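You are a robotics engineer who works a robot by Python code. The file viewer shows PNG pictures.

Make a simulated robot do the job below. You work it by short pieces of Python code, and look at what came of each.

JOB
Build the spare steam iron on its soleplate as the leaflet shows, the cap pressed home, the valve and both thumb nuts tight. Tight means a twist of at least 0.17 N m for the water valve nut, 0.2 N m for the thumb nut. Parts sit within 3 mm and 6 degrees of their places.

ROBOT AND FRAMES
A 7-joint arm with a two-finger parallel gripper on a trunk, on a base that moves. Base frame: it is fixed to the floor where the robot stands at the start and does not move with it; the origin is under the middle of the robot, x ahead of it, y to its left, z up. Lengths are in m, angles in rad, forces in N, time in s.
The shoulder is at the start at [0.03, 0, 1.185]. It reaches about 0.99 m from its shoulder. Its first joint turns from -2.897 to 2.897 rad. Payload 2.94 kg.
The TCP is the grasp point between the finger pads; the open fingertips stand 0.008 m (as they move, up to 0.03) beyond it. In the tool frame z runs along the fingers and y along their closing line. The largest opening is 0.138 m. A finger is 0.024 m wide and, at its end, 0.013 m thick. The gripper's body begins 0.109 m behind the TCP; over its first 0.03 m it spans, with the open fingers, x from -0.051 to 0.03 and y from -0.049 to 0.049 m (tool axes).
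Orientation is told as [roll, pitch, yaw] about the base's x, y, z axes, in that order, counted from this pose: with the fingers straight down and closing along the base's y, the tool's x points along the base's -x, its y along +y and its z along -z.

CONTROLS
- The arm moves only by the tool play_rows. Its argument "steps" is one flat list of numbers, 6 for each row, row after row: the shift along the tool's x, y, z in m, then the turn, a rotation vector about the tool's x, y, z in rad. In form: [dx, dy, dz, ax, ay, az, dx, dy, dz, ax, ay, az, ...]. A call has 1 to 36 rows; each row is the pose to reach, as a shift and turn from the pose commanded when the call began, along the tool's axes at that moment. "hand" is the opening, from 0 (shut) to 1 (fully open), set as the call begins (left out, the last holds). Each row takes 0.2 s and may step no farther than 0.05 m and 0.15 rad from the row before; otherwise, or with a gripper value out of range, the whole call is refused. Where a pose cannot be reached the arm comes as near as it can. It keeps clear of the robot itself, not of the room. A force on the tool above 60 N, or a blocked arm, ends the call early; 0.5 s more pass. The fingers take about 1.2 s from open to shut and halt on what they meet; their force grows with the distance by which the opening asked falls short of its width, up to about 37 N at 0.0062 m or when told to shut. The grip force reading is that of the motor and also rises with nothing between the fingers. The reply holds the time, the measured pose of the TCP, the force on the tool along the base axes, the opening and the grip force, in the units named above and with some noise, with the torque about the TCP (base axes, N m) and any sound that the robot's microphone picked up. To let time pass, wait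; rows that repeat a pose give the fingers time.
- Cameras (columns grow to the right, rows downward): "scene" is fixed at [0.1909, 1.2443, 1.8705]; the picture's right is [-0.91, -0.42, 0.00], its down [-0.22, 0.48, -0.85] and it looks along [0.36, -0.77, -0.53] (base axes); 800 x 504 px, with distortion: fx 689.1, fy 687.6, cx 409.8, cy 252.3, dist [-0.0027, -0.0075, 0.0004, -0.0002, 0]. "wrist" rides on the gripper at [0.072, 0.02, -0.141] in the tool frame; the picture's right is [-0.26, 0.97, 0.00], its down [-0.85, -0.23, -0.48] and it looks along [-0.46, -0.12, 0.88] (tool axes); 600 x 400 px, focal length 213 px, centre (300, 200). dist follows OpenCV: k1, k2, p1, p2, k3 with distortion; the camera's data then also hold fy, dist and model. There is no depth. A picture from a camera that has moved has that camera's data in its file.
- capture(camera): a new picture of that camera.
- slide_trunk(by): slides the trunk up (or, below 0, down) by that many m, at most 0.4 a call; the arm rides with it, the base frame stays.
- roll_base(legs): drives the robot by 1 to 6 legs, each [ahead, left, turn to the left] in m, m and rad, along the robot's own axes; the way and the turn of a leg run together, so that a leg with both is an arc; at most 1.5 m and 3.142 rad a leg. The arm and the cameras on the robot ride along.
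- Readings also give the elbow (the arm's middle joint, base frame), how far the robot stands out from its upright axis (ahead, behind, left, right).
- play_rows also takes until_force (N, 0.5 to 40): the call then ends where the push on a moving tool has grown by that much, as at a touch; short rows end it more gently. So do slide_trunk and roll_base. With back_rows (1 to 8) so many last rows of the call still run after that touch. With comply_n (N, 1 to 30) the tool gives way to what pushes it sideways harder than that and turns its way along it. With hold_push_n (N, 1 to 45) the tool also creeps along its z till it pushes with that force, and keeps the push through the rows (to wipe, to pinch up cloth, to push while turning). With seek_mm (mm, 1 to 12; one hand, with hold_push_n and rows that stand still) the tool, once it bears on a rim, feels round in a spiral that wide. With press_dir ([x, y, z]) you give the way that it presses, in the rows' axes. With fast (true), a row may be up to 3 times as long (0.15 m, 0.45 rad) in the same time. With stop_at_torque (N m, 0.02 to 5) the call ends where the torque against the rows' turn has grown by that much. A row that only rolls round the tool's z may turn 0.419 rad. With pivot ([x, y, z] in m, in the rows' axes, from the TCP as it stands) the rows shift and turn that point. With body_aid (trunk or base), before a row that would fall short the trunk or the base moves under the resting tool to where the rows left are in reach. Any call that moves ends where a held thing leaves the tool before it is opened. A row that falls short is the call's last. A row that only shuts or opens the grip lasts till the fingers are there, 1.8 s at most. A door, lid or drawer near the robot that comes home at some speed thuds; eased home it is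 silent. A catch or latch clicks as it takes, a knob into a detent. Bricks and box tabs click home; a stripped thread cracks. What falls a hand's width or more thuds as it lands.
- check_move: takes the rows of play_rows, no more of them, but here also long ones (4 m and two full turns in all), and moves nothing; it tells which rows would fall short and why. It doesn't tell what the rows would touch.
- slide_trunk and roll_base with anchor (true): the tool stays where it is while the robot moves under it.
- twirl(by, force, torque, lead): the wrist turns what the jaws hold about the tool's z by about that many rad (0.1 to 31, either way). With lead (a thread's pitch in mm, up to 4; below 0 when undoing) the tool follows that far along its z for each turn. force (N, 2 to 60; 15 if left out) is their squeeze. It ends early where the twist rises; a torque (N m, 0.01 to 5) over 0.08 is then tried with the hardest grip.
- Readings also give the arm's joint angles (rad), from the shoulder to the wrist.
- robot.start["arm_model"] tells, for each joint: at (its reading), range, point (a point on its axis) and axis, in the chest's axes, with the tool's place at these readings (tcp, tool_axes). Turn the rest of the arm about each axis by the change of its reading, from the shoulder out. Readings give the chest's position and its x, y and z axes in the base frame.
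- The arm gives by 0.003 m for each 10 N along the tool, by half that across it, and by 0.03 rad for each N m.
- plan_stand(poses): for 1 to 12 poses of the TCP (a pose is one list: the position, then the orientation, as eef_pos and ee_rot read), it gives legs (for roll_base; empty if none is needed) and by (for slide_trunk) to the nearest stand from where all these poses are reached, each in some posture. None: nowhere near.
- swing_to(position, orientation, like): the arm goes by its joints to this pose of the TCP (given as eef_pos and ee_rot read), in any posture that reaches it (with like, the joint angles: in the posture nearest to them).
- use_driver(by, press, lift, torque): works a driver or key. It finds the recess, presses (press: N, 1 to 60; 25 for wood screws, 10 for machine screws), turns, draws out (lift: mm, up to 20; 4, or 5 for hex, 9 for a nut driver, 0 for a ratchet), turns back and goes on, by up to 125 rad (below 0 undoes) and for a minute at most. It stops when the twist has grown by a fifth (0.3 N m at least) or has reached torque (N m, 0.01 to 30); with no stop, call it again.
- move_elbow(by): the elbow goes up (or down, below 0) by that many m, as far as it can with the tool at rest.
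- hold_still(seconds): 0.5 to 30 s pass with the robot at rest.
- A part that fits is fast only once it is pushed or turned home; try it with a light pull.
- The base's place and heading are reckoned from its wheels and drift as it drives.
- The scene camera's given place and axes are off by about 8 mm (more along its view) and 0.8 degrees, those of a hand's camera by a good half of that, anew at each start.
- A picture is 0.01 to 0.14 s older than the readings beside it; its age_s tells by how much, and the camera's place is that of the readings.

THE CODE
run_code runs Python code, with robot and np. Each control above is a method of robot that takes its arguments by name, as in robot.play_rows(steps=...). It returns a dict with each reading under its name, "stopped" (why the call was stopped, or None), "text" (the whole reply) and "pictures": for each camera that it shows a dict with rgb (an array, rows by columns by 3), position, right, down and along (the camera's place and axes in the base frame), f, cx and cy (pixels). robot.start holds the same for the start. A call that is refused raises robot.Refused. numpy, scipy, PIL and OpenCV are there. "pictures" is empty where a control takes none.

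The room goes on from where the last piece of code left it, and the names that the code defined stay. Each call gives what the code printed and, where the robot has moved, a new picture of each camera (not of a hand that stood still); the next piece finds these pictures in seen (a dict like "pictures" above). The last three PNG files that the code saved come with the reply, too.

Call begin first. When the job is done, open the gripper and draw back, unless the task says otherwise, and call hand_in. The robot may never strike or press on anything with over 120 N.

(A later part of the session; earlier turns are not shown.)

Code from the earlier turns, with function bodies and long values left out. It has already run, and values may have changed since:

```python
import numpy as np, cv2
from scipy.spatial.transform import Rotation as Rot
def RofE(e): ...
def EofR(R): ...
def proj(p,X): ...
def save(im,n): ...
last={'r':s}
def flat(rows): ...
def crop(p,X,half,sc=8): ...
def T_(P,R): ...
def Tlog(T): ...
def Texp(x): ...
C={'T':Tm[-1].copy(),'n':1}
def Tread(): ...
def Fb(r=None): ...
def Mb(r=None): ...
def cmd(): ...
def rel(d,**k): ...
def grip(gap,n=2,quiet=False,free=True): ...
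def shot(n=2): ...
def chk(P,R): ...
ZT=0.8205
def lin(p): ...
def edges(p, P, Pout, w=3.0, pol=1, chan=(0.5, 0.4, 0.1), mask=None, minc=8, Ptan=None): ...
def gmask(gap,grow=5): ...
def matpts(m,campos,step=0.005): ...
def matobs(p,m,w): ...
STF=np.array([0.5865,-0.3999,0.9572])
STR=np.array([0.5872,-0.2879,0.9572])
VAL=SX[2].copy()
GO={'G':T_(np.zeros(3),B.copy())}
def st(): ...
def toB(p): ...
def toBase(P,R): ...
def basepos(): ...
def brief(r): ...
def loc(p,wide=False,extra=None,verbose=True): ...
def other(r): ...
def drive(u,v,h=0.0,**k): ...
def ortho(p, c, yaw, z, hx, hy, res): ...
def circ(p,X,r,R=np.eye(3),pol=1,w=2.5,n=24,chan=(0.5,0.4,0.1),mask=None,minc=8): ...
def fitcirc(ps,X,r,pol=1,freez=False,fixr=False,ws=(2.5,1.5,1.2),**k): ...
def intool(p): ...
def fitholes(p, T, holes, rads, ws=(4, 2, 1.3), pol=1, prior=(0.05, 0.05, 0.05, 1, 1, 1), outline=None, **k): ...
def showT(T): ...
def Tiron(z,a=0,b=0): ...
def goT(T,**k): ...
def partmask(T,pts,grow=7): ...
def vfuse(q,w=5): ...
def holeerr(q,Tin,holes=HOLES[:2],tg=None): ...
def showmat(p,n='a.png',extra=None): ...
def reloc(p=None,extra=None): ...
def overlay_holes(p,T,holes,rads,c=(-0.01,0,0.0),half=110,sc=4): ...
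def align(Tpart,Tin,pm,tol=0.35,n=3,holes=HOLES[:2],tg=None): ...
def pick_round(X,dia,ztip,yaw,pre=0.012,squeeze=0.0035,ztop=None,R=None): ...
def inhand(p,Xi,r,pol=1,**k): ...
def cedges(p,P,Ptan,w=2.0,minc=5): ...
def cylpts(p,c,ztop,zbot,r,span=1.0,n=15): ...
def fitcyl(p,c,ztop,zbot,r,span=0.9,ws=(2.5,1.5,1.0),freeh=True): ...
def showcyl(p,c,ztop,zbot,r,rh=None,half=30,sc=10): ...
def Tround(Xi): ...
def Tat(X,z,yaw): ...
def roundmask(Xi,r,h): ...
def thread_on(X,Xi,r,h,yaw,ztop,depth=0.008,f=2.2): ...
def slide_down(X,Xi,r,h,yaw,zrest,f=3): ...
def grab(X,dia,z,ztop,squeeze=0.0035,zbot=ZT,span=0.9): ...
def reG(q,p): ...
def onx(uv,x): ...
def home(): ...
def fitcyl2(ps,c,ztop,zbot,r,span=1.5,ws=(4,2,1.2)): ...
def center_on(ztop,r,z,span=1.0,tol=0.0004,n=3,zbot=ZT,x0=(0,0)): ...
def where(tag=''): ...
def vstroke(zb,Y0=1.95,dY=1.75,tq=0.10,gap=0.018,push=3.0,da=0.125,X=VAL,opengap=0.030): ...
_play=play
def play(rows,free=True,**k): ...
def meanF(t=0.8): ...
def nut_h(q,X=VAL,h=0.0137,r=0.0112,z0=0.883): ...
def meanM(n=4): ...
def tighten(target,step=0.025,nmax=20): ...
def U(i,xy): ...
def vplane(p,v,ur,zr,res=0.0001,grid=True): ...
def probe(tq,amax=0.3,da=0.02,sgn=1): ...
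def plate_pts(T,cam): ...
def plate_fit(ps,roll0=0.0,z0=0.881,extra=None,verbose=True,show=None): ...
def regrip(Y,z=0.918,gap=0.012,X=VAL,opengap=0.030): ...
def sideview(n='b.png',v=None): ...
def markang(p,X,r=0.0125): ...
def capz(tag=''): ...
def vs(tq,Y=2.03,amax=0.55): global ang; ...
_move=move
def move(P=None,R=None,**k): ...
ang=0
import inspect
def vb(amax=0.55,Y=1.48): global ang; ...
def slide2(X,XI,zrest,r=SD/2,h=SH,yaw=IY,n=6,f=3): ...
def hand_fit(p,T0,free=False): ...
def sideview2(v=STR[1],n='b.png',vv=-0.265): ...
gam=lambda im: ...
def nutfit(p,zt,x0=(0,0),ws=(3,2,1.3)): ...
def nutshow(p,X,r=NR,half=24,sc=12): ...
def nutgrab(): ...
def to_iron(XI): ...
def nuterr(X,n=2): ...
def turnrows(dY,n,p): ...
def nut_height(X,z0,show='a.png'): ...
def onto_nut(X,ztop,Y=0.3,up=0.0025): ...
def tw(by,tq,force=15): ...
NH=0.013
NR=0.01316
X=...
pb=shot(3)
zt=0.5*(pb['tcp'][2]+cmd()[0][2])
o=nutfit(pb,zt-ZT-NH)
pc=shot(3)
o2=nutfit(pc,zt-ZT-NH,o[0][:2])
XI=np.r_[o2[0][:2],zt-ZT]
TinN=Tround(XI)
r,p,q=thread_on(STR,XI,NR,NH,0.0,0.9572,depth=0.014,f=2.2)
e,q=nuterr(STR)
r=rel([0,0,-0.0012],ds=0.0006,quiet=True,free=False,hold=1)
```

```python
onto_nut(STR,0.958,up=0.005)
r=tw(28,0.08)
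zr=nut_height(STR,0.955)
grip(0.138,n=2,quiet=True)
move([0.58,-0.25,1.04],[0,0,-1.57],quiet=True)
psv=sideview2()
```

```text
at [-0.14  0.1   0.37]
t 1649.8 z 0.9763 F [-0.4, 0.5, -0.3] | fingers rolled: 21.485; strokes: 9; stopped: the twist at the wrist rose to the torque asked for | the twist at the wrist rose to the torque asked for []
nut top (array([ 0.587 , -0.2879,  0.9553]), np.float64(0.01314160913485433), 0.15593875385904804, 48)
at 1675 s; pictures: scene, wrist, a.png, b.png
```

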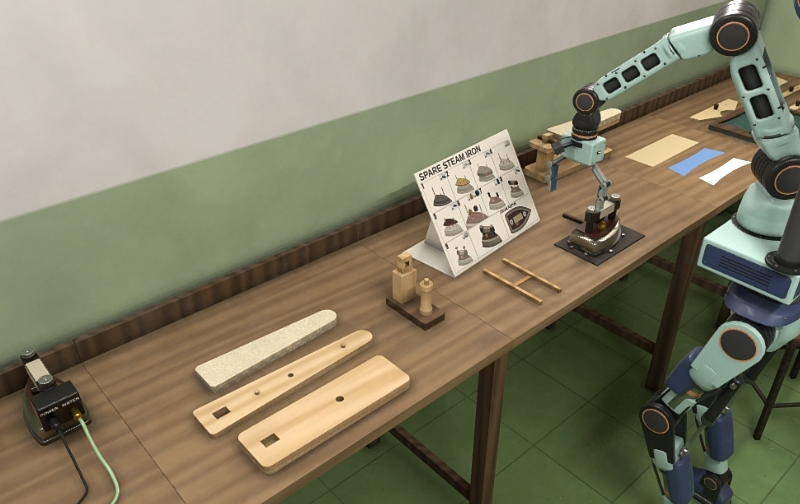

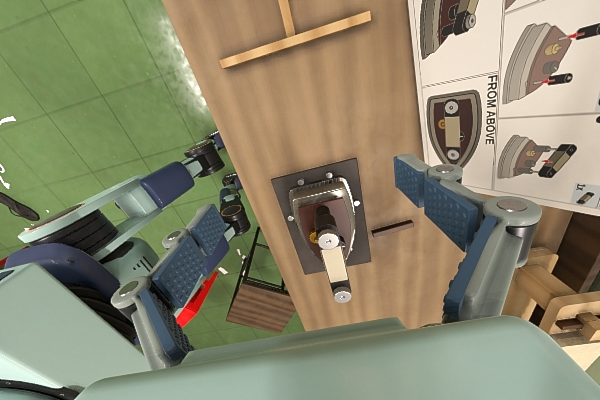

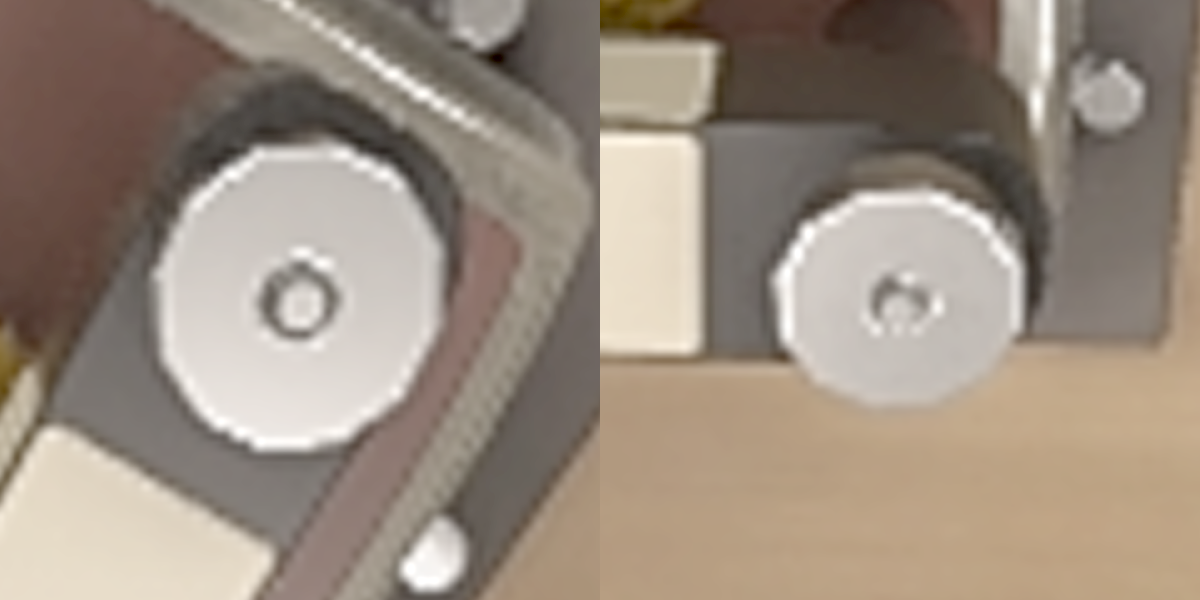

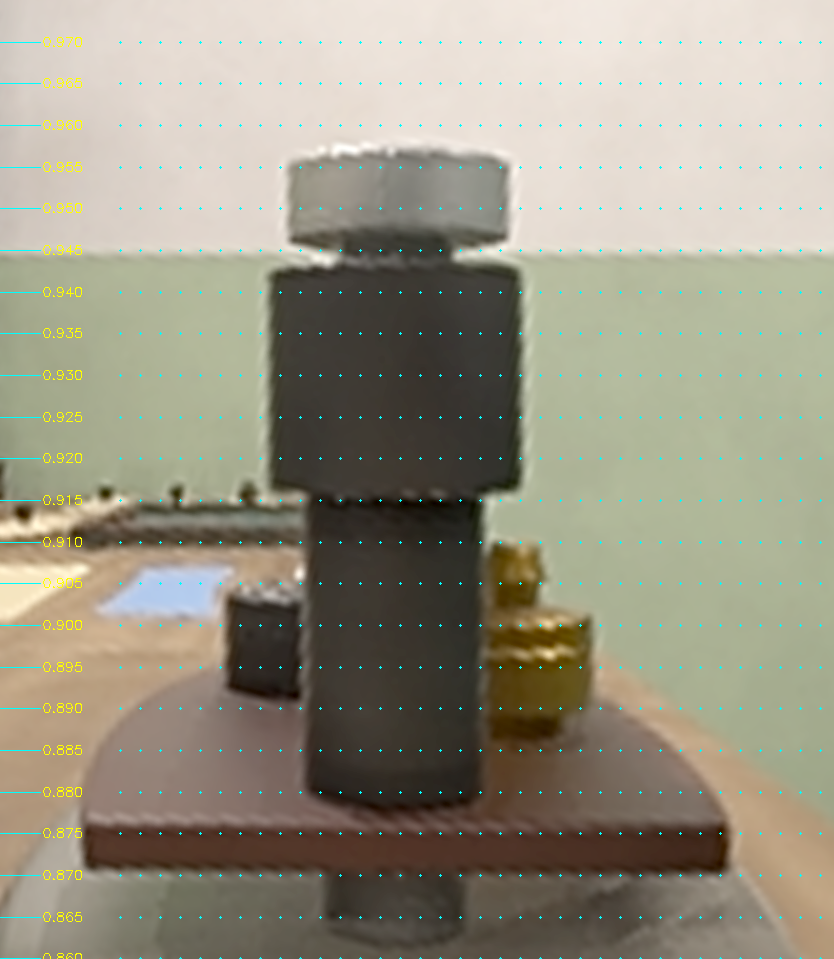

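```python
grip(0.06,n=2,quiet=True)
move([0.55,-0.36,1.10],[0,0,-1.57],quiet=True)
move([0.50,-0.36,1.12],[0,0,-3.0],quiet=True)
pr=shot(3)
im=ortho(pr,[-0.2,-0.4],0,0.0,1.0,1.2,0.0025)[0].copy()
for u in np.arange(-1.0,0.81,0.2):
    y=int((0.8-u)/0.0025);cv2.line(im,(0,y),(15,y),(255,255,0),1);cv2.putText(im,'%.1f'%u,(18,y+4),0,0.4,(255,255,0),1)
for v in np.arange(-1.6,0.81,0.2):
    x=int((0.8-v)/0.0025);cv2.line(im,(x,0),(x,15),(255,255,0),1);cv2.putText(im,'%.1f'%v,(x-10,28),0,0.4,(255,255,0),1)
save(im,'a.png')
move([0.55,-0.36,1.12],[0,0,-1.5],quiet=True);home()
PHI=np.radians(22)
def Tside(psi,back=0.0,dz=0.0,ext=0.004,phi=None):
    phi=PHI if phi is None else phi
    R=RofE([0,-(np.pi/2-phi),psi]);h=np.array([np.cos(psi),np.sin(psi),0])
    tipc=np.r_[VAL[:2],0.882+0.012*np.cos(phi)+dz]+h*(ext-back)
    return T_(tipc-R[:,2]*0.0296,R)
print(Tside(0))
Gi=np.linalg.inv(GO['G'])
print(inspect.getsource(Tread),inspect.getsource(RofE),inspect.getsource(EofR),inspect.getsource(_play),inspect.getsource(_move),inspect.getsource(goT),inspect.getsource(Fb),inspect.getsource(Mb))
```

```text
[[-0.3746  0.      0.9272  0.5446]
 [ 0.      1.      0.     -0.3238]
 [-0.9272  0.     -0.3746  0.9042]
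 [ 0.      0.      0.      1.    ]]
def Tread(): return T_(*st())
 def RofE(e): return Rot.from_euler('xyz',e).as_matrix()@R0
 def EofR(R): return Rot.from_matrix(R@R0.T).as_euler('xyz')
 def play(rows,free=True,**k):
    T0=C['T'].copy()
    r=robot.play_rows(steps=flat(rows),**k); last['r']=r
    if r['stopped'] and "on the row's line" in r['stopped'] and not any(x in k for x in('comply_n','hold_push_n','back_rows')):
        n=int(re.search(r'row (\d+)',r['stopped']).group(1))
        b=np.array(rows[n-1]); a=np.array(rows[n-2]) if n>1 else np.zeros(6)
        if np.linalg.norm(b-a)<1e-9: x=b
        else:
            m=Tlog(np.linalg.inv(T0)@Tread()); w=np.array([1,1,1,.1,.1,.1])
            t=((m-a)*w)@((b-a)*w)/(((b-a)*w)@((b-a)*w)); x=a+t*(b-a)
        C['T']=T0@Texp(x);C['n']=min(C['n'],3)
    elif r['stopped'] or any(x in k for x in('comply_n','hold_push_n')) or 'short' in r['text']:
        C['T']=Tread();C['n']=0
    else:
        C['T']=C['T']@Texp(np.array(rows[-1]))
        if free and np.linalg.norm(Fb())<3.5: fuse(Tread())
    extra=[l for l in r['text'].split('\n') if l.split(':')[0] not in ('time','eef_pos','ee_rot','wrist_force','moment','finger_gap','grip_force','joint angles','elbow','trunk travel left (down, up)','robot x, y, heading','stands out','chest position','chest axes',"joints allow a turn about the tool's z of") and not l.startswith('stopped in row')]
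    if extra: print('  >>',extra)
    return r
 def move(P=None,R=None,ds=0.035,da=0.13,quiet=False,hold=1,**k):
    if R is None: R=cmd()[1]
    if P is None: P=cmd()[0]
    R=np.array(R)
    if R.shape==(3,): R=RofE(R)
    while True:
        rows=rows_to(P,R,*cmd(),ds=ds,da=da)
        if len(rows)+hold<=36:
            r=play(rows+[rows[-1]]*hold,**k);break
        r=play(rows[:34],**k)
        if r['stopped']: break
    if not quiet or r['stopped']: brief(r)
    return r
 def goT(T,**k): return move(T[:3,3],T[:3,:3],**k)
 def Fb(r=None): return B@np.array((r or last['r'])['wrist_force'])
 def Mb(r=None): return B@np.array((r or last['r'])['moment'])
at 1688 s; pictures: scene, wrist, a.png
```

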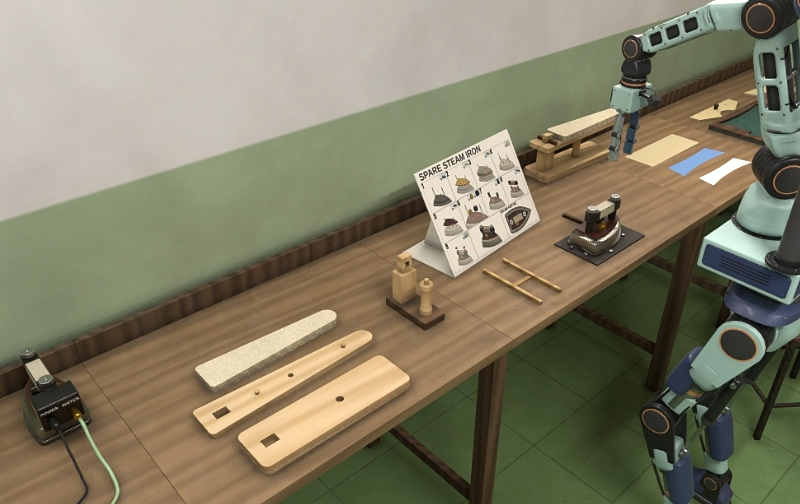

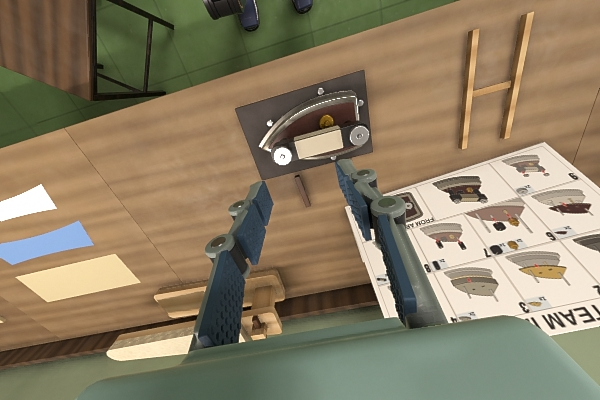

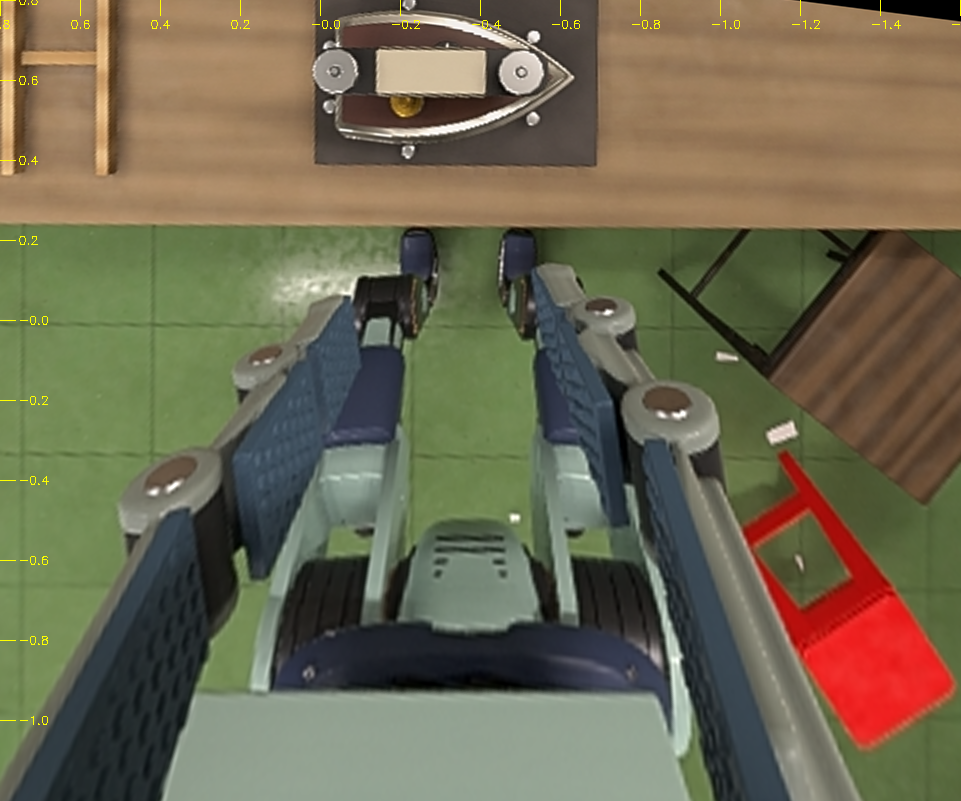

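```python
drive(-0.16,-0.33)
move([0.42,-0.33,1.10],[0,0,0],quiet=True)
for P_ in (STF,STR): print('top',chk([P_[0],P_[1],0.976],[0,0,0])[:300])
for psi in (0,0.39,-0.39):
    for back in (0.08,0):
        T=Tside(psi,back);print(psi,back,chk(T[:3,3],T[:3,:3])[:400])
```

```text
t 1690.7 pos [ 0.2837 -0.3282  1.1201] rot [0.005 0.001 0.005] F [-0.6  0.6  0. ] M [-0.01 -0.02  0.02] gap 0.0594 gf 0.0 stop 
base [-0.1568 -0.3293  1.1974 -0.001 ] elbow [-0.1183, -0.2511, 1.5381] q [-0.731, 0.239, -0.827, 1.95, 0.208, 1.04, -0.194] out [0.492, 0.283, 0.283, 0.283] trunk [-0.417, 0.037]
drive took 2.3 for 0.299
top would fall short: row 4 (row 4: the arm is stretched; short by 0.007 m and 0.0 rad; no clear posture reaches the last pose from here; it does with the base 0.1 m ahead and 0.0 to the left; it does with the tool turned by [-0.105, -0.244, 0.0] rad about the base axes; with body_aid the robot looks fo
top would fall short: row 4 (row 4: the arm is stretched; short by 0.006 m and 0.0 rad; no clear posture reaches the last pose from here; it does with the base 0.1 m ahead and 0.0 to the left; it does with the tool turned by [-0.105, -0.244, 0.0] rad about the base axes; with body_aid the robot looks fo
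0 0.08 every row is in reach
0 0 every row is in reach
0.39 0.08 every row is in reach
0.39 0 every row is in reach
-0.39 0.08 every row is in reach
-0.39 0 every row is in reach
at 1693 s; pictures: scene, wrist
```

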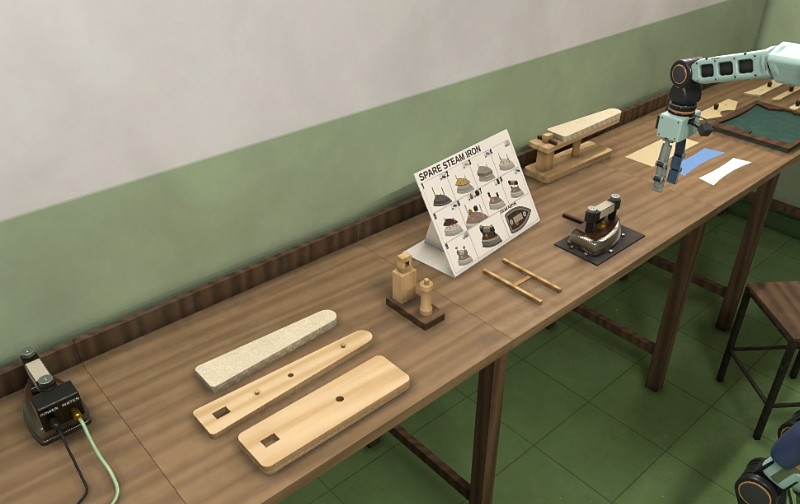

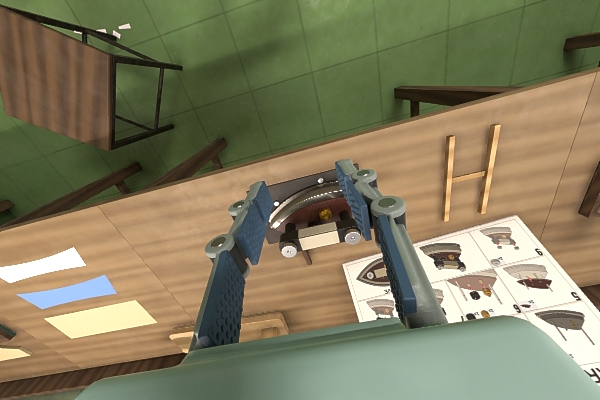

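```python
move([0.53,-0.335,1.05],[0,0,0],quiet=True,hold=2)
q=reloc(None,None);q=loc(shot(2));print(basepos())
move([0.46,-0.324,1.03],[0,-0.5,0],quiet=True,da=0.08)
T=Tside(0,0.08,dz=0.04);goT(T,quiet=True,da=0.08,ds=0.02)
grip(0.040,n=2,quiet=True)
r=goT(Tside(0,0.05),quiet=True,ds=0.008,until_force=3,hold=2)
p=shot(4);q=loc(p);print(q['tcp']-Tside(0,0.05)[:3,3],EofR(q['R']),last['r']['joint angles'],last['r']['elbow'])
showmat(q,'b.png')
save(gam(crop(q,np.r_[VAL[:2],0.895],70,7)),'a.png')
```

```text
loc d(mrad,mm) [-0.01 -0.01 -0.88 -4.18 -0.36  0.05] n [0, 44, 13, 11] med 0.059
loc d(mrad,mm) [-0.01 -0.    0.06 -0.    0.    0.04] n [0, 44, 13, 11] med 0.061
[-0.1613 -0.3291  1.1979 -0.0019]
loc d(mrad,mm) [ 1.45  0.11  0.23  1.05  0.29 -0.48] n [0, 44, 25, 20] med 0.051
[ 0.0012 -0.0001 -0.0008] [ 0.0037 -1.1837  0.0002] [0.522, 1.168, 0.565, 2.075, -0.044, -1.136, -0.562] [-0.0028, -0.5202, 1.3089]
at 1703 s; pictures: scene, wrist, b.png, a.png
```

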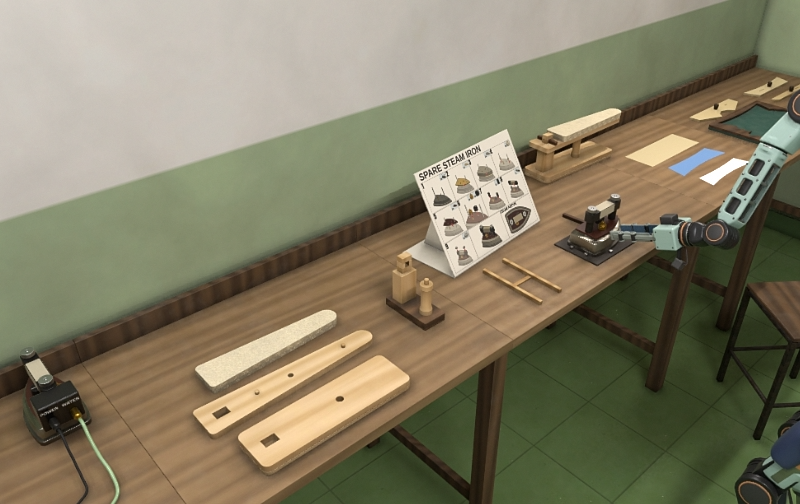

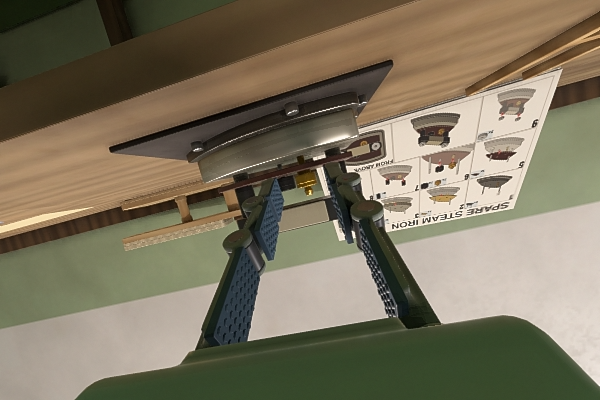

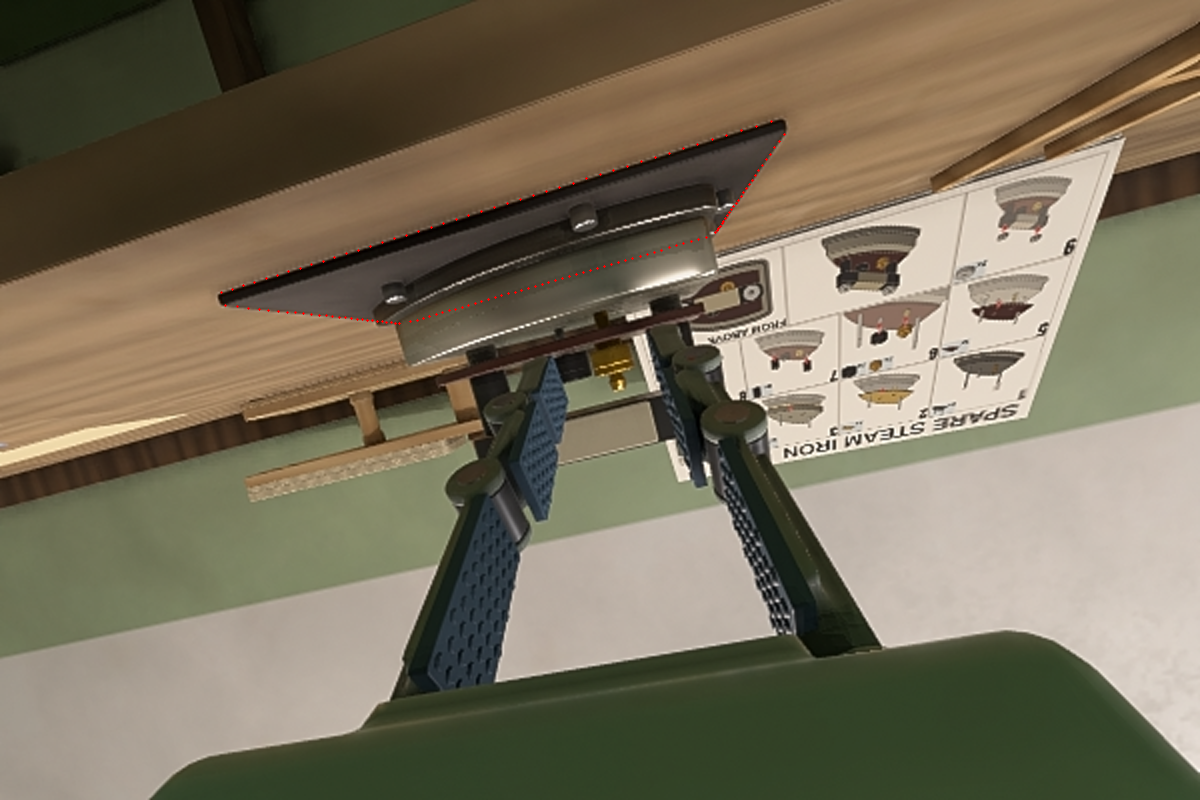

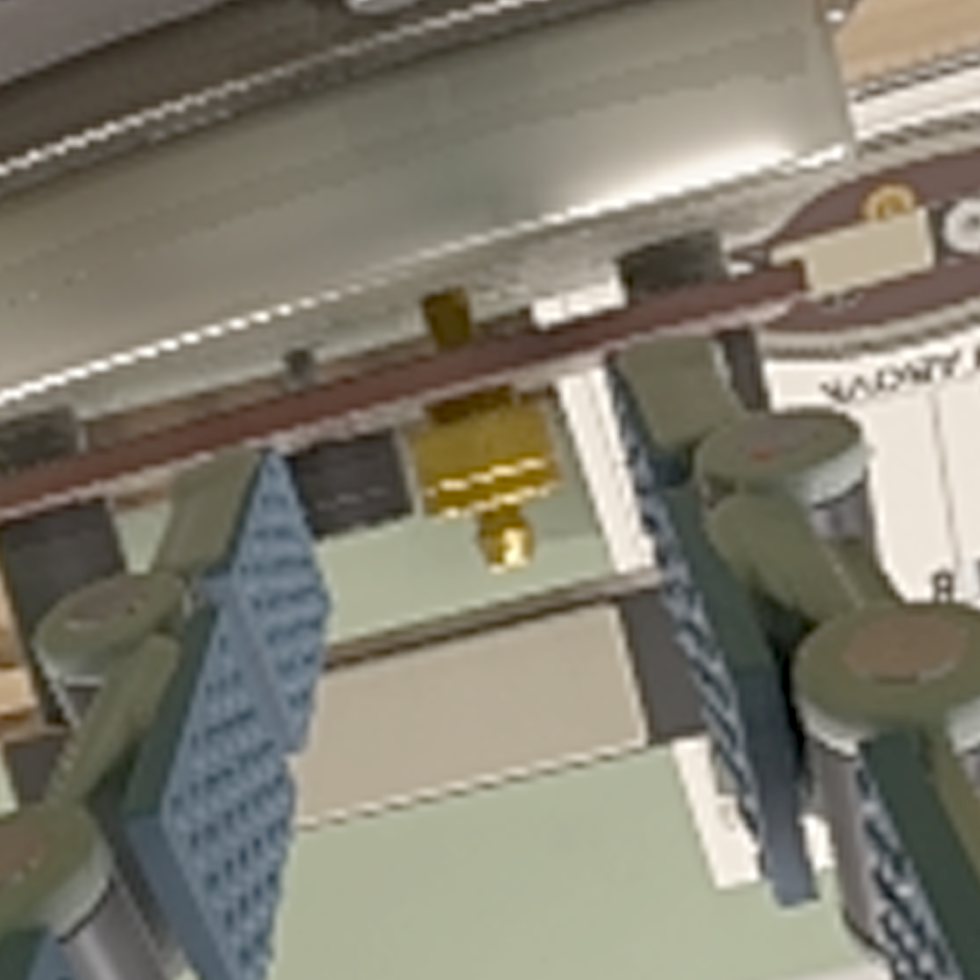

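```python
def vside(q,res=0.0001,hw=0.045,zr=(0.86,0.925),X=VAL):
    d=np.r_[X[:2]-q['position'][:2],0];d/=np.linalg.norm(d);l=np.array([-d[1],d[0],0])
    s=np.arange(hw,-hw,-res);zs=np.arange(zr[1],zr[0],-res);S_,Z_=np.meshgrid(s,zs)
    P=np.r_[X[:2],0]+S_[...,None]*l+Z_[...,None]*np.array([0,0,1.])
    uv=proj(q,P).astype(np.float32);im=gam(cv2.remap(q['rgb'],uv[...,0],uv[...,1],cv2.INTER_CUBIC)).copy()
    for b in (-0.0115,0.0115):
        for y in range(0,im.shape[0],12): cv2.circle(im,(int((hw-b)/res),y),1,(255,0,0),-1)
    for z in (0.880,0.896,0.9165):
        for x in range(0,im.shape[1],12): cv2.circle(im,(x,int((zr[1]-z)/res)),1,(0,255,255),-1)
    return im
def sloc(n=3,fz=True):
    q=loc(shot(n),verbose=False)
    if fz: vfuse(q,4)
    return q
def serr(q,T): return np.r_[(q['tcp']-T[:3,3])*1000,Rot.from_matrix(q['R']@T[:3,:3].T).as_rotvec()*1000].round(1)
vfuse(q,4)
grip(0.029,n=2,quiet=True)
r=goT(Tside(0,0.02),quiet=True,ds=0.005,until_force=3,hold=2,free=False)
q=sloc();print(serr(q,Tside(0,0.02)));i1=vside(q)
r=goT(Tside(0,0.0),quiet=True,ds=0.002,until_force=2.5,hold=2,free=False);print(r['stopped'])
q=sloc();print(serr(q,Tside(0,0.0)),Fb(),Mb());i2=vside(q)
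save(np.vstack([i1,i2]),'a.png')
```

```text
[ 0.9 -0.2 -0.9  0.8  2.6  3.2]
None
[-0.2 -0.3 -0.3 -2.7 -3.3 -2. ] [ 0.0797 -0.1834 -0.7   ] [ 0.0183  0.008  -0.03  ]
at 1708 s; pictures: scene, wrist, a.png
```

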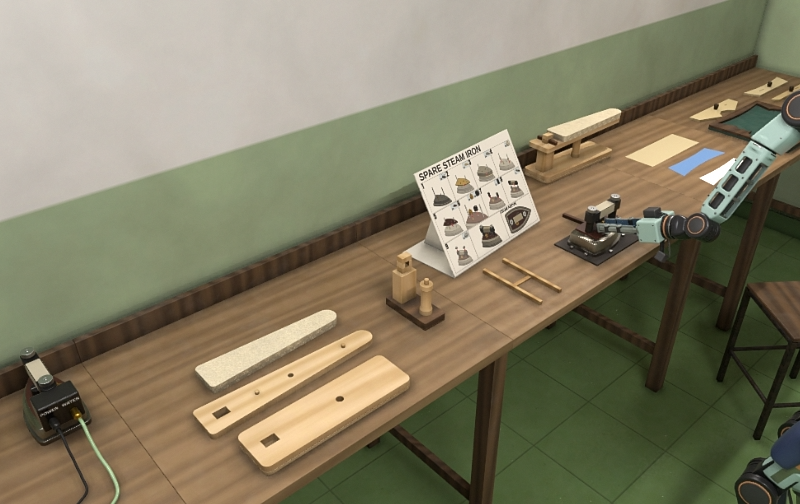

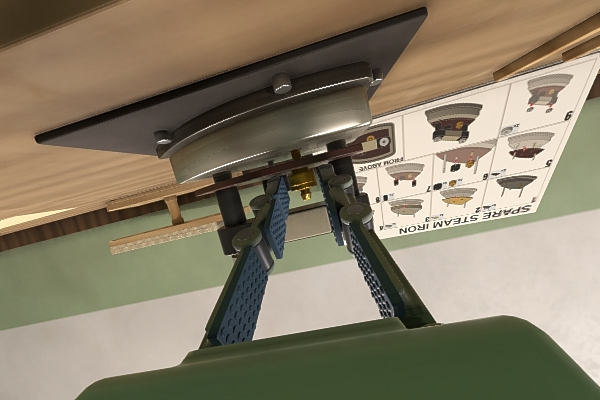

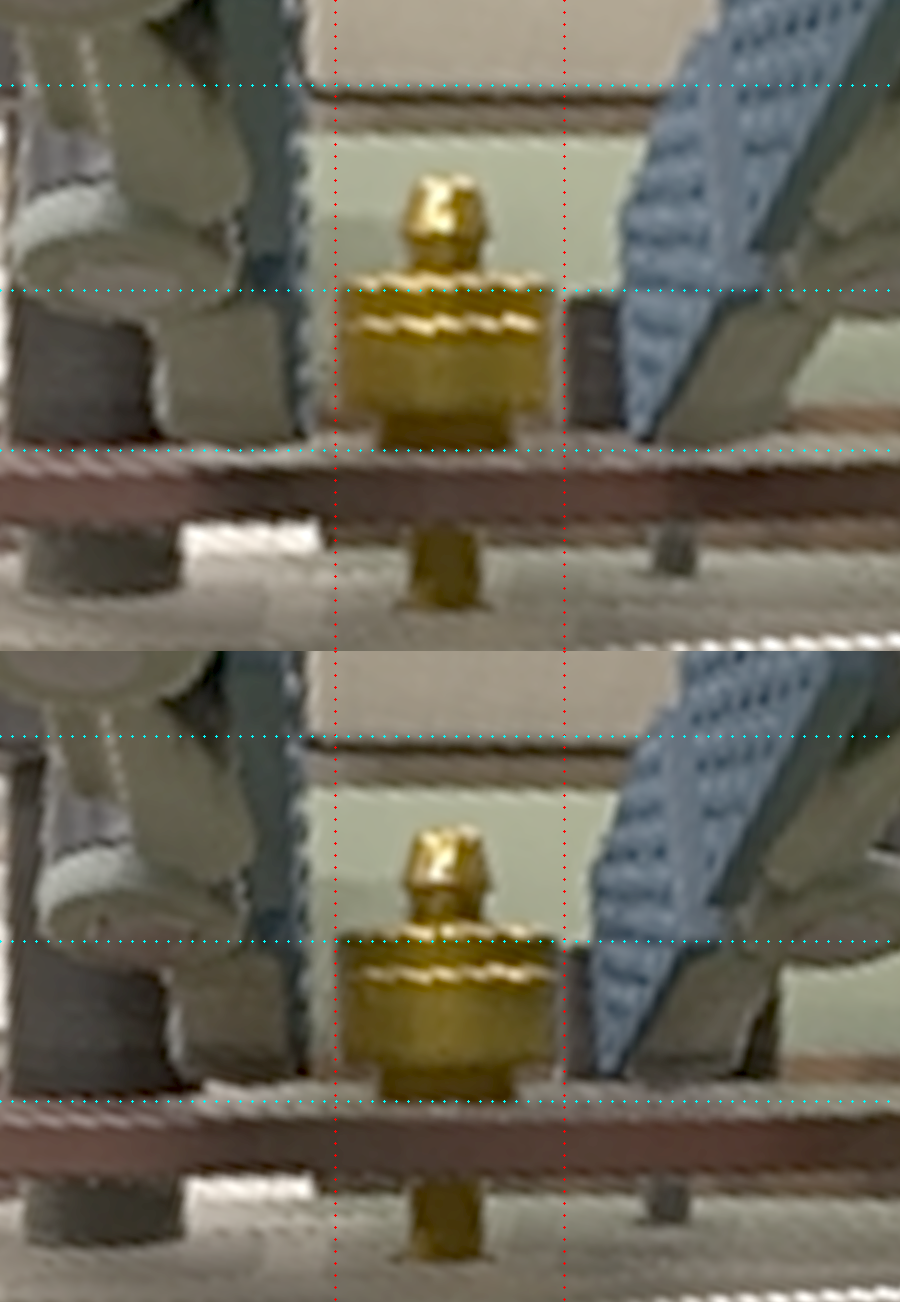

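```python
def psi_of(R): return np.arctan2(R[1,2],R[0,2])
def nutM(r=None,P=None):
    P=st()[0] if P is None else P
    return -(Mb(r)+np.cross(P-np.r_[VAL[:2],0.891],Fb(r)))[2]*-1
def sgo(psi,gap=0.0275):
    grip(gap,n=2,quiet=True)
    q=loc(shot(2),verbose=False);C['T']=T_(q['tcp'],q['R']);C['n']=4
    p0=psi_of(q['R']);n=max(1,int(np.ceil(abs(psi-p0)/0.06)));Ti=np.linalg.inv(C['T'])
    rows=[Tlog(Ti@Tside(p0+(psi-p0)*(i+1)/n)) for i in range(n)]
    r=play(rows+[rows[-1]],until_force=4,free=False)
    if r['stopped']: brief(r);raise Exception('touch')
    for i in range(3):
        q=loc(shot(2),verbose=False);e=serr(q,Tside(psi))
        if np.abs(e[:3]).max()<0.7 or i==2: break
        vfuse(q,6);goT(Tside(psi),quiet=True,free=False,hold=1)
    return e
def sturn(amax,tq,da=0.02,sgn=1):
    q0=loc(shot(2),verbose=False);R=q0['R'];ax=R.T@np.array([0,0,-1.0])*sgn
    piv=R.T@(np.r_[VAL[:2],0.891]-q0['tcp']);n=int(round(amax/da))
    F0,M0=Fb(),nutM(P=q0['tcp'])
    r=robot.play_rows(steps=flat([np.r_[0,0,0,ax*da*(i+1)] for i in range(n)]),pivot=[float(x) for x in piv],stop_at_torque=tq);last['r']=r
    F1,M1,Mt=Fb(),nutM(P=st()[0]),Mb()[2]
    q1=loc(shot(2),verbose=False);C['T']=T_(q1['tcp'],q1['R']);C['n']=4
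    d=psi_of(q0['R'])-psi_of(q1['R'])
    print('tq',tq,'turned %.3f'%d,'F0',F0.round(1),'M0 %.2f'%M0,'F1',F1.round(1),'Mnut %.2f Mtcp %.2f'%(M1,Mt),'gap',r['finger_gap'],'err',serr(q1,Tside(psi_of(q1['R'])))[:3],(r['stopped'] or '')[:70],[l for l in r['text'].split('\n') if 'heard' in l])
    return r,d,q1
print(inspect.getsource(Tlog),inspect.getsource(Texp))
print(sgo(0.33))
i1=vside(sloc(fz=False))
r=grip(0.012,n=3);print(nutM())
r,d,q=sturn(0.66,0.10,da=0.03);ang+=d
save(np.vstack([i1,vside(q)]),'a.png')
```

```text
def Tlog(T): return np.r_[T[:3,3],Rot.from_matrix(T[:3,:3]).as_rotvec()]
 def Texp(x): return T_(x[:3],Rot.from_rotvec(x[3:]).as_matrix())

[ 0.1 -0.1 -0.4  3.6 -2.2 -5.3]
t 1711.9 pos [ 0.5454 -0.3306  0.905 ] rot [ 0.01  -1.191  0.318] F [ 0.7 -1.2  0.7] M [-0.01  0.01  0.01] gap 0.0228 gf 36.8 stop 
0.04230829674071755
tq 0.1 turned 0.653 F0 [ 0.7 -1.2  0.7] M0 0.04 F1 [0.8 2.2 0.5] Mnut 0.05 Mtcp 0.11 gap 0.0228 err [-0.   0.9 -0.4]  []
at 1717 s; pictures: scene, wrist, a.png
```

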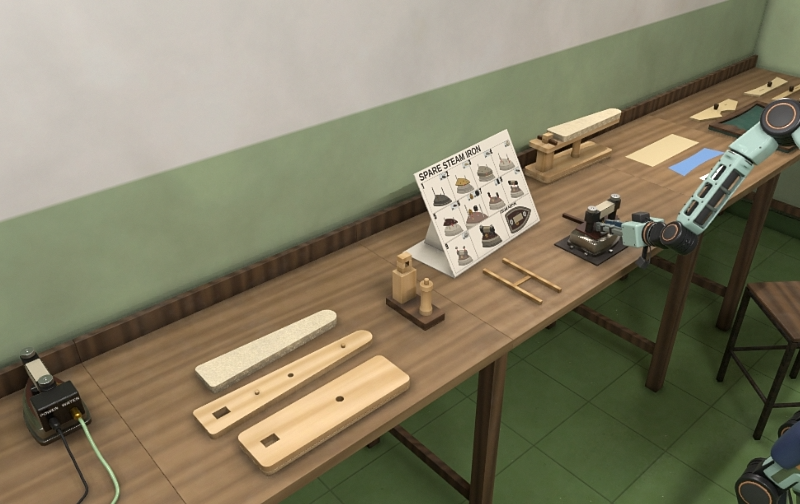

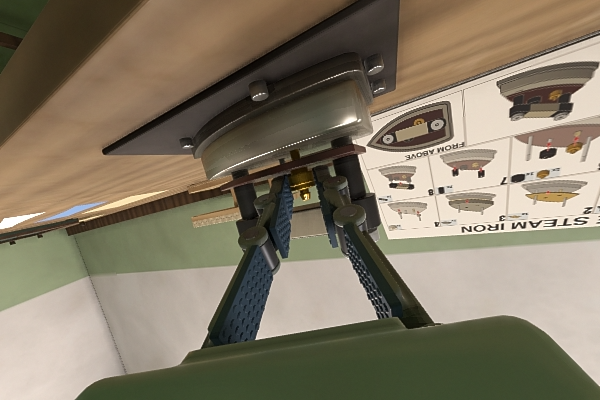

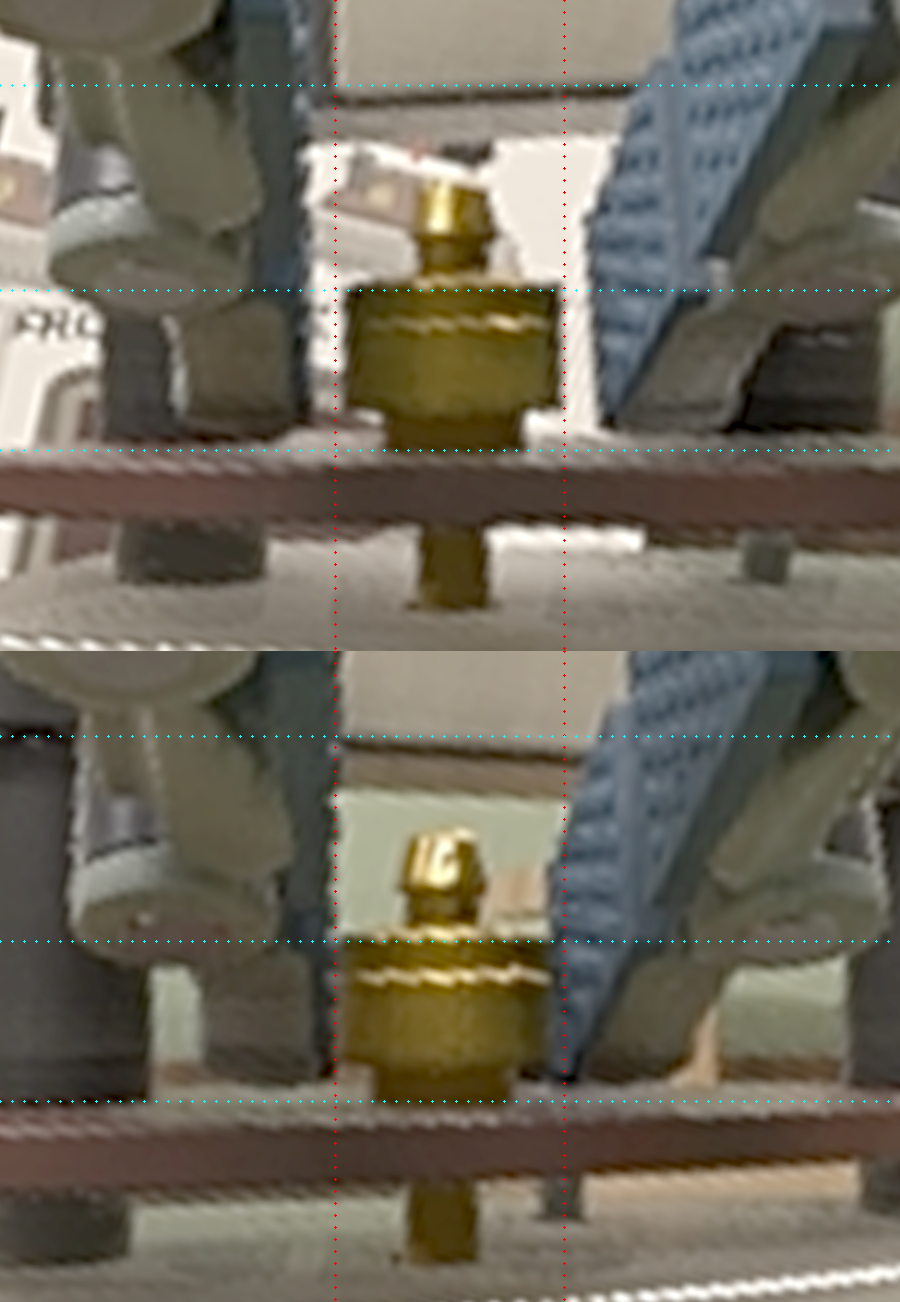

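```python
VAL0=VAL.copy();VAL=VAL0+np.array([0.0014,0,0])[:len(VAL0)]
for i in range(4):
    e=sgo(0.33);grip(0.012,n=3,quiet=True)
    r,d,q=sturn(0.66,0.12,da=0.03);ang+=d;print('  ang',round(ang,2))
    if r['stopped']: break
save(vside(q,X=VAL),'a.png')
```

```text
tq 0.12 turned 0.460 F0 [-0.   1.1  0.2] M0 0.01 F1 [-0.2  0.9 -0.3] Mnut -0.02 Mtcp 0.00 gap 0.0227 err [-0.1  0.6  0.2] stopped in row 16: the torque grew by the amount asked; the commanded  []
  ang 2.5
at 1727 s; pictures: scene, wrist, a.png
```

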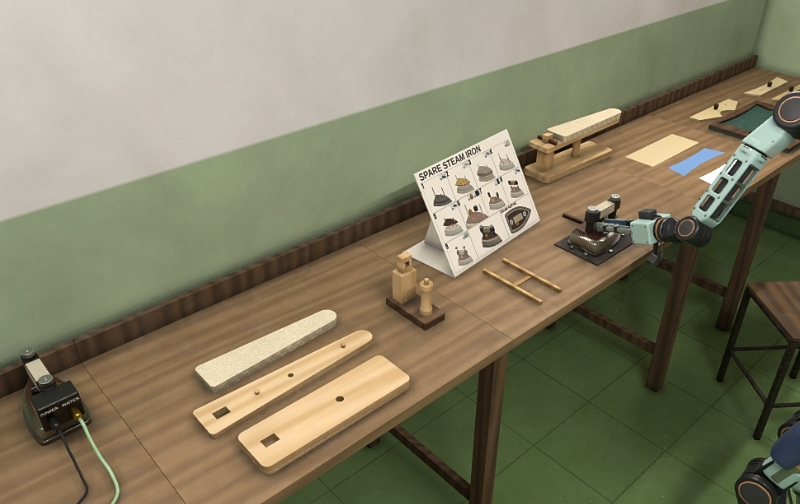

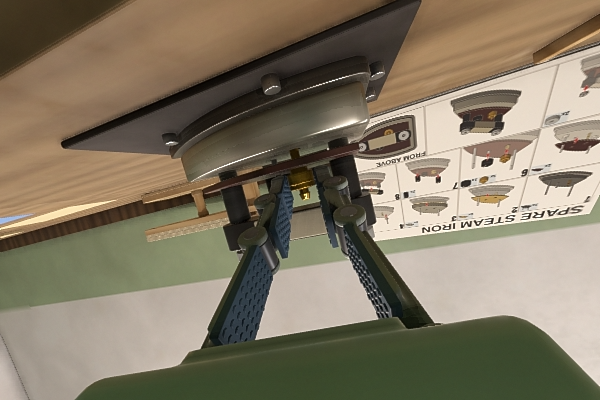

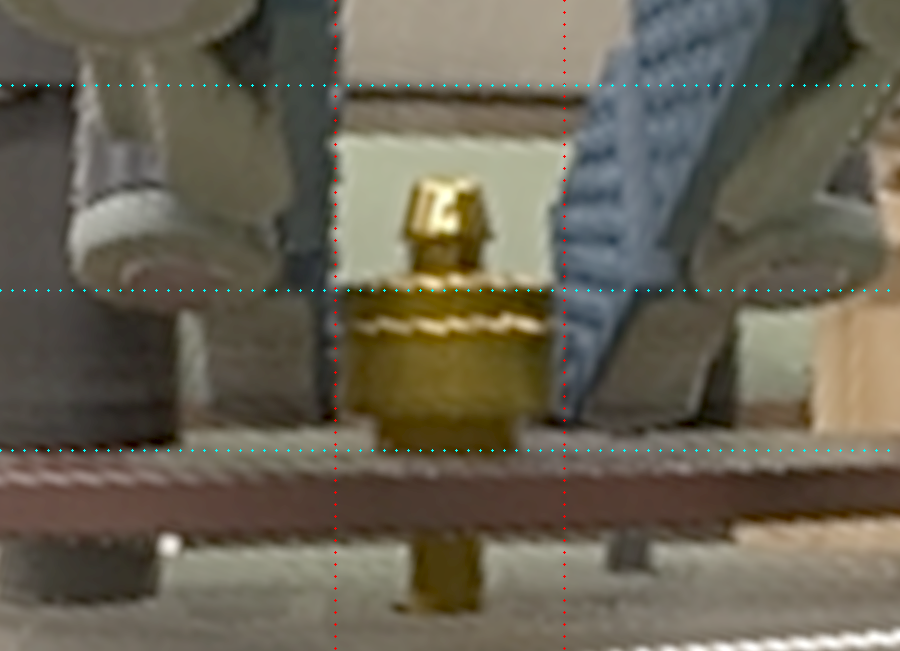

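```python
r,d,q=sturn(0.09,0.25,da=0.03);ang+=d
r,d,q=sturn(0.09,0.25,da=0.03);ang+=d
e=sgo(0.33);grip(0.012,n=3,quiet=True)
for i in range(5):
    r,d,q=sturn(0.12,0.25,da=0.04);ang+=d
    if r['stopped'] or nutM()>0.22: break
print(ang)
```

```text
tq 0.25 turned 0.079 F0 [-0.2  0.9 -0.3] M0 -0.02 F1 [-0.   1.1  0.8] Mnut 0.13 Mtcp 0.15 gap 0.0227 err [-0.1  0.5  0.1]  []
tq 0.25 turned 0.091 F0 [-0.   1.1  0.8] M0 0.13 F1 [1.7 0.9 0.4] Mnut 0.16 Mtcp 0.19 gap 0.0227 err [-0.1  0.5  0. ]  []
tq 0.25 turned 0.118 F0 [ 0.  -0.5  0. ] M0 -0.03 F1 [-2.2  1.3 -0.4] Mnut -0.03 Mtcp 0.01 gap 0.0229 err [-0.2  0.2  0.3]  []
tq 0.25 turned 0.117 F0 [-2.2  1.3 -0.4] M0 -0.03 F1 [-0.   0.8  0.5] Mnut 0.12 Mtcp 0.14 gap 0.0229 err [-0.2  0.4  0.3]  []
tq 0.25 turned 0.117 F0 [-0.   0.8  0.5] M0 0.12 F1 [-0.7  1.3  0.1] Mnut 0.07 Mtcp 0.10 gap 0.0229 err [-0.2  0.6  0.3]  []
tq 0.25 turned 0.118 F0 [-0.7  1.3  0.1] M0 0.07 F1 [ 0.7  1.5 -0.2] Mnut 0.04 Mtcp 0.08 gap 0.0229 err [0.5 0.5 0.2]  []
tq 0.25 turned 0.121 F0 [ 0.7  1.5 -0.2] M0 0.04 F1 [1.  2.5 0.1] Mnut 0.03 Mtcp 0.09 gap 0.0229 err [0.6 0.4 0.1]  []
3.264799593391022
at 1739 s; pictures: scene, wrist
```

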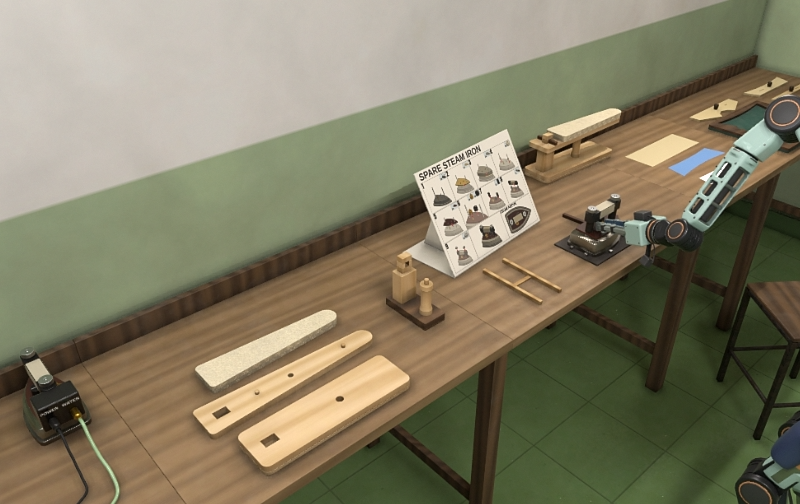

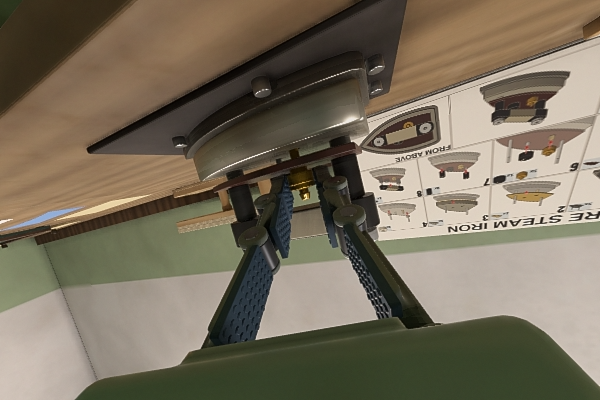

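```python
e=sgo(0.33);grip(0.012,n=3,quiet=True)
tot=0
for tq in (0.12,0.15,0.18,0.21,0.24,0.27):
    r,d,q=sturn(0.14,tq,da=0.02);ang+=d;tot+=d
    if not r['stopped'] or tot>0.5: break
print(ang)
```

```text
tq 0.12 turned 0.011 F0 [-0.5 -0.2  0.1] M0 -0.02 F1 [0.3 1.9 0.2] Mnut -0.07 Mtcp -0.03 gap 0.0228 err [-0.6 -0.1  0.1] stopped in row 2: the torque grew by the amount asked; the commanded p []
tq 0.15 turned 0.011 F0 [0.3 1.9 0.2] M0 -0.07 F1 [0.3 0.  0.2] Mnut -0.01 Mtcp -0.01 gap 0.0228 err [-0.7 -0.2  0.1] stopped in row 3: the torque grew by the amount asked; the commanded p []
tq 0.18 turned 0.136 F0 [0.3 0.  0.2] M0 -0.01 F1 [ 0.9 -1.   1. ] Mnut 0.14 Mtcp 0.11 gap 0.0228 err [-0.6  0.4  0.1]  []
3.4225867139476973
at 1750 s; pictures: scene, wrist
```

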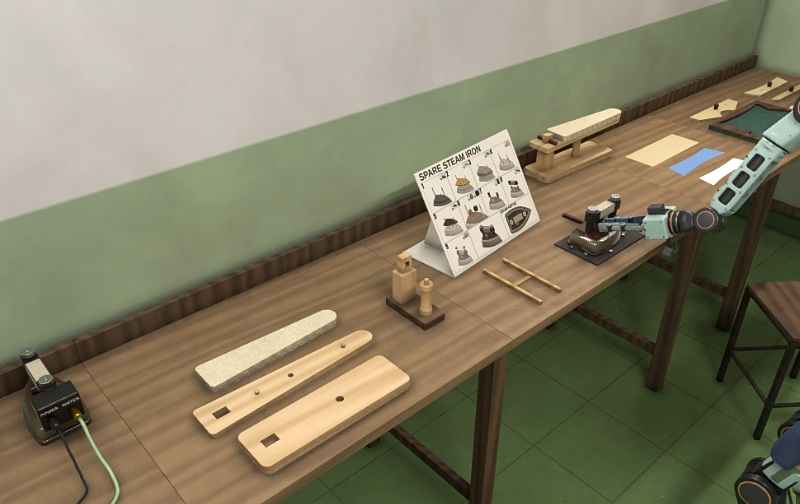

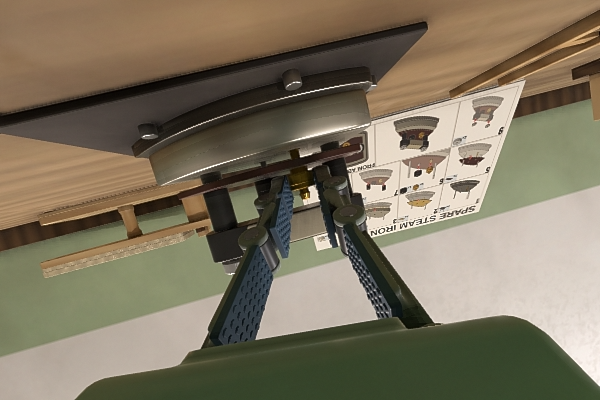

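```python
for i in range(6):
    e=sgo(0.33);grip(0.012,n=3,quiet=True)
    r,d,q=sturn(0.66,0.25,da=0.03);ang+=d;print('  ang',round(ang,2))
    if r['stopped'] and d<0.1: break
save(vside(q,X=VAL),'a.png')
```

```text
tq 0.25 turned 0.657 F0 [-0.4  1.4  0.2] M0 -0.00 F1 [-1.5 -2.5  0.9] Mnut 0.26 Mtcp 0.19 gap 0.0228 err [-0.   0.5 -0.3]  []
  ang 4.08
tq 0.25 turned 0.125 F0 [ 2.7  1.4 -0.7] M0 -0.01 F1 [-0.3  1.1 -0.3] Mnut -0.02 Mtcp 0.01 gap 0.0228 err [-0.5  0.1 -0.6] stopped in row 6: the torque grew by the amount asked; the commanded p []
  ang 4.2
tq 0.25 turned 0.056 F0 [ 0.6  0.7 -0.2] M0 -0.05 F1 [0.2 0.7 0.2] Mnut -0.01 Mtcp 0.01 gap 0.0229 err [ 0.6  0.3 -0.1] stopped in row 3: the torque grew by the amount asked; the commanded p []
  ang 4.26
at 1773 s; pictures: scene, wrist, a.png
```

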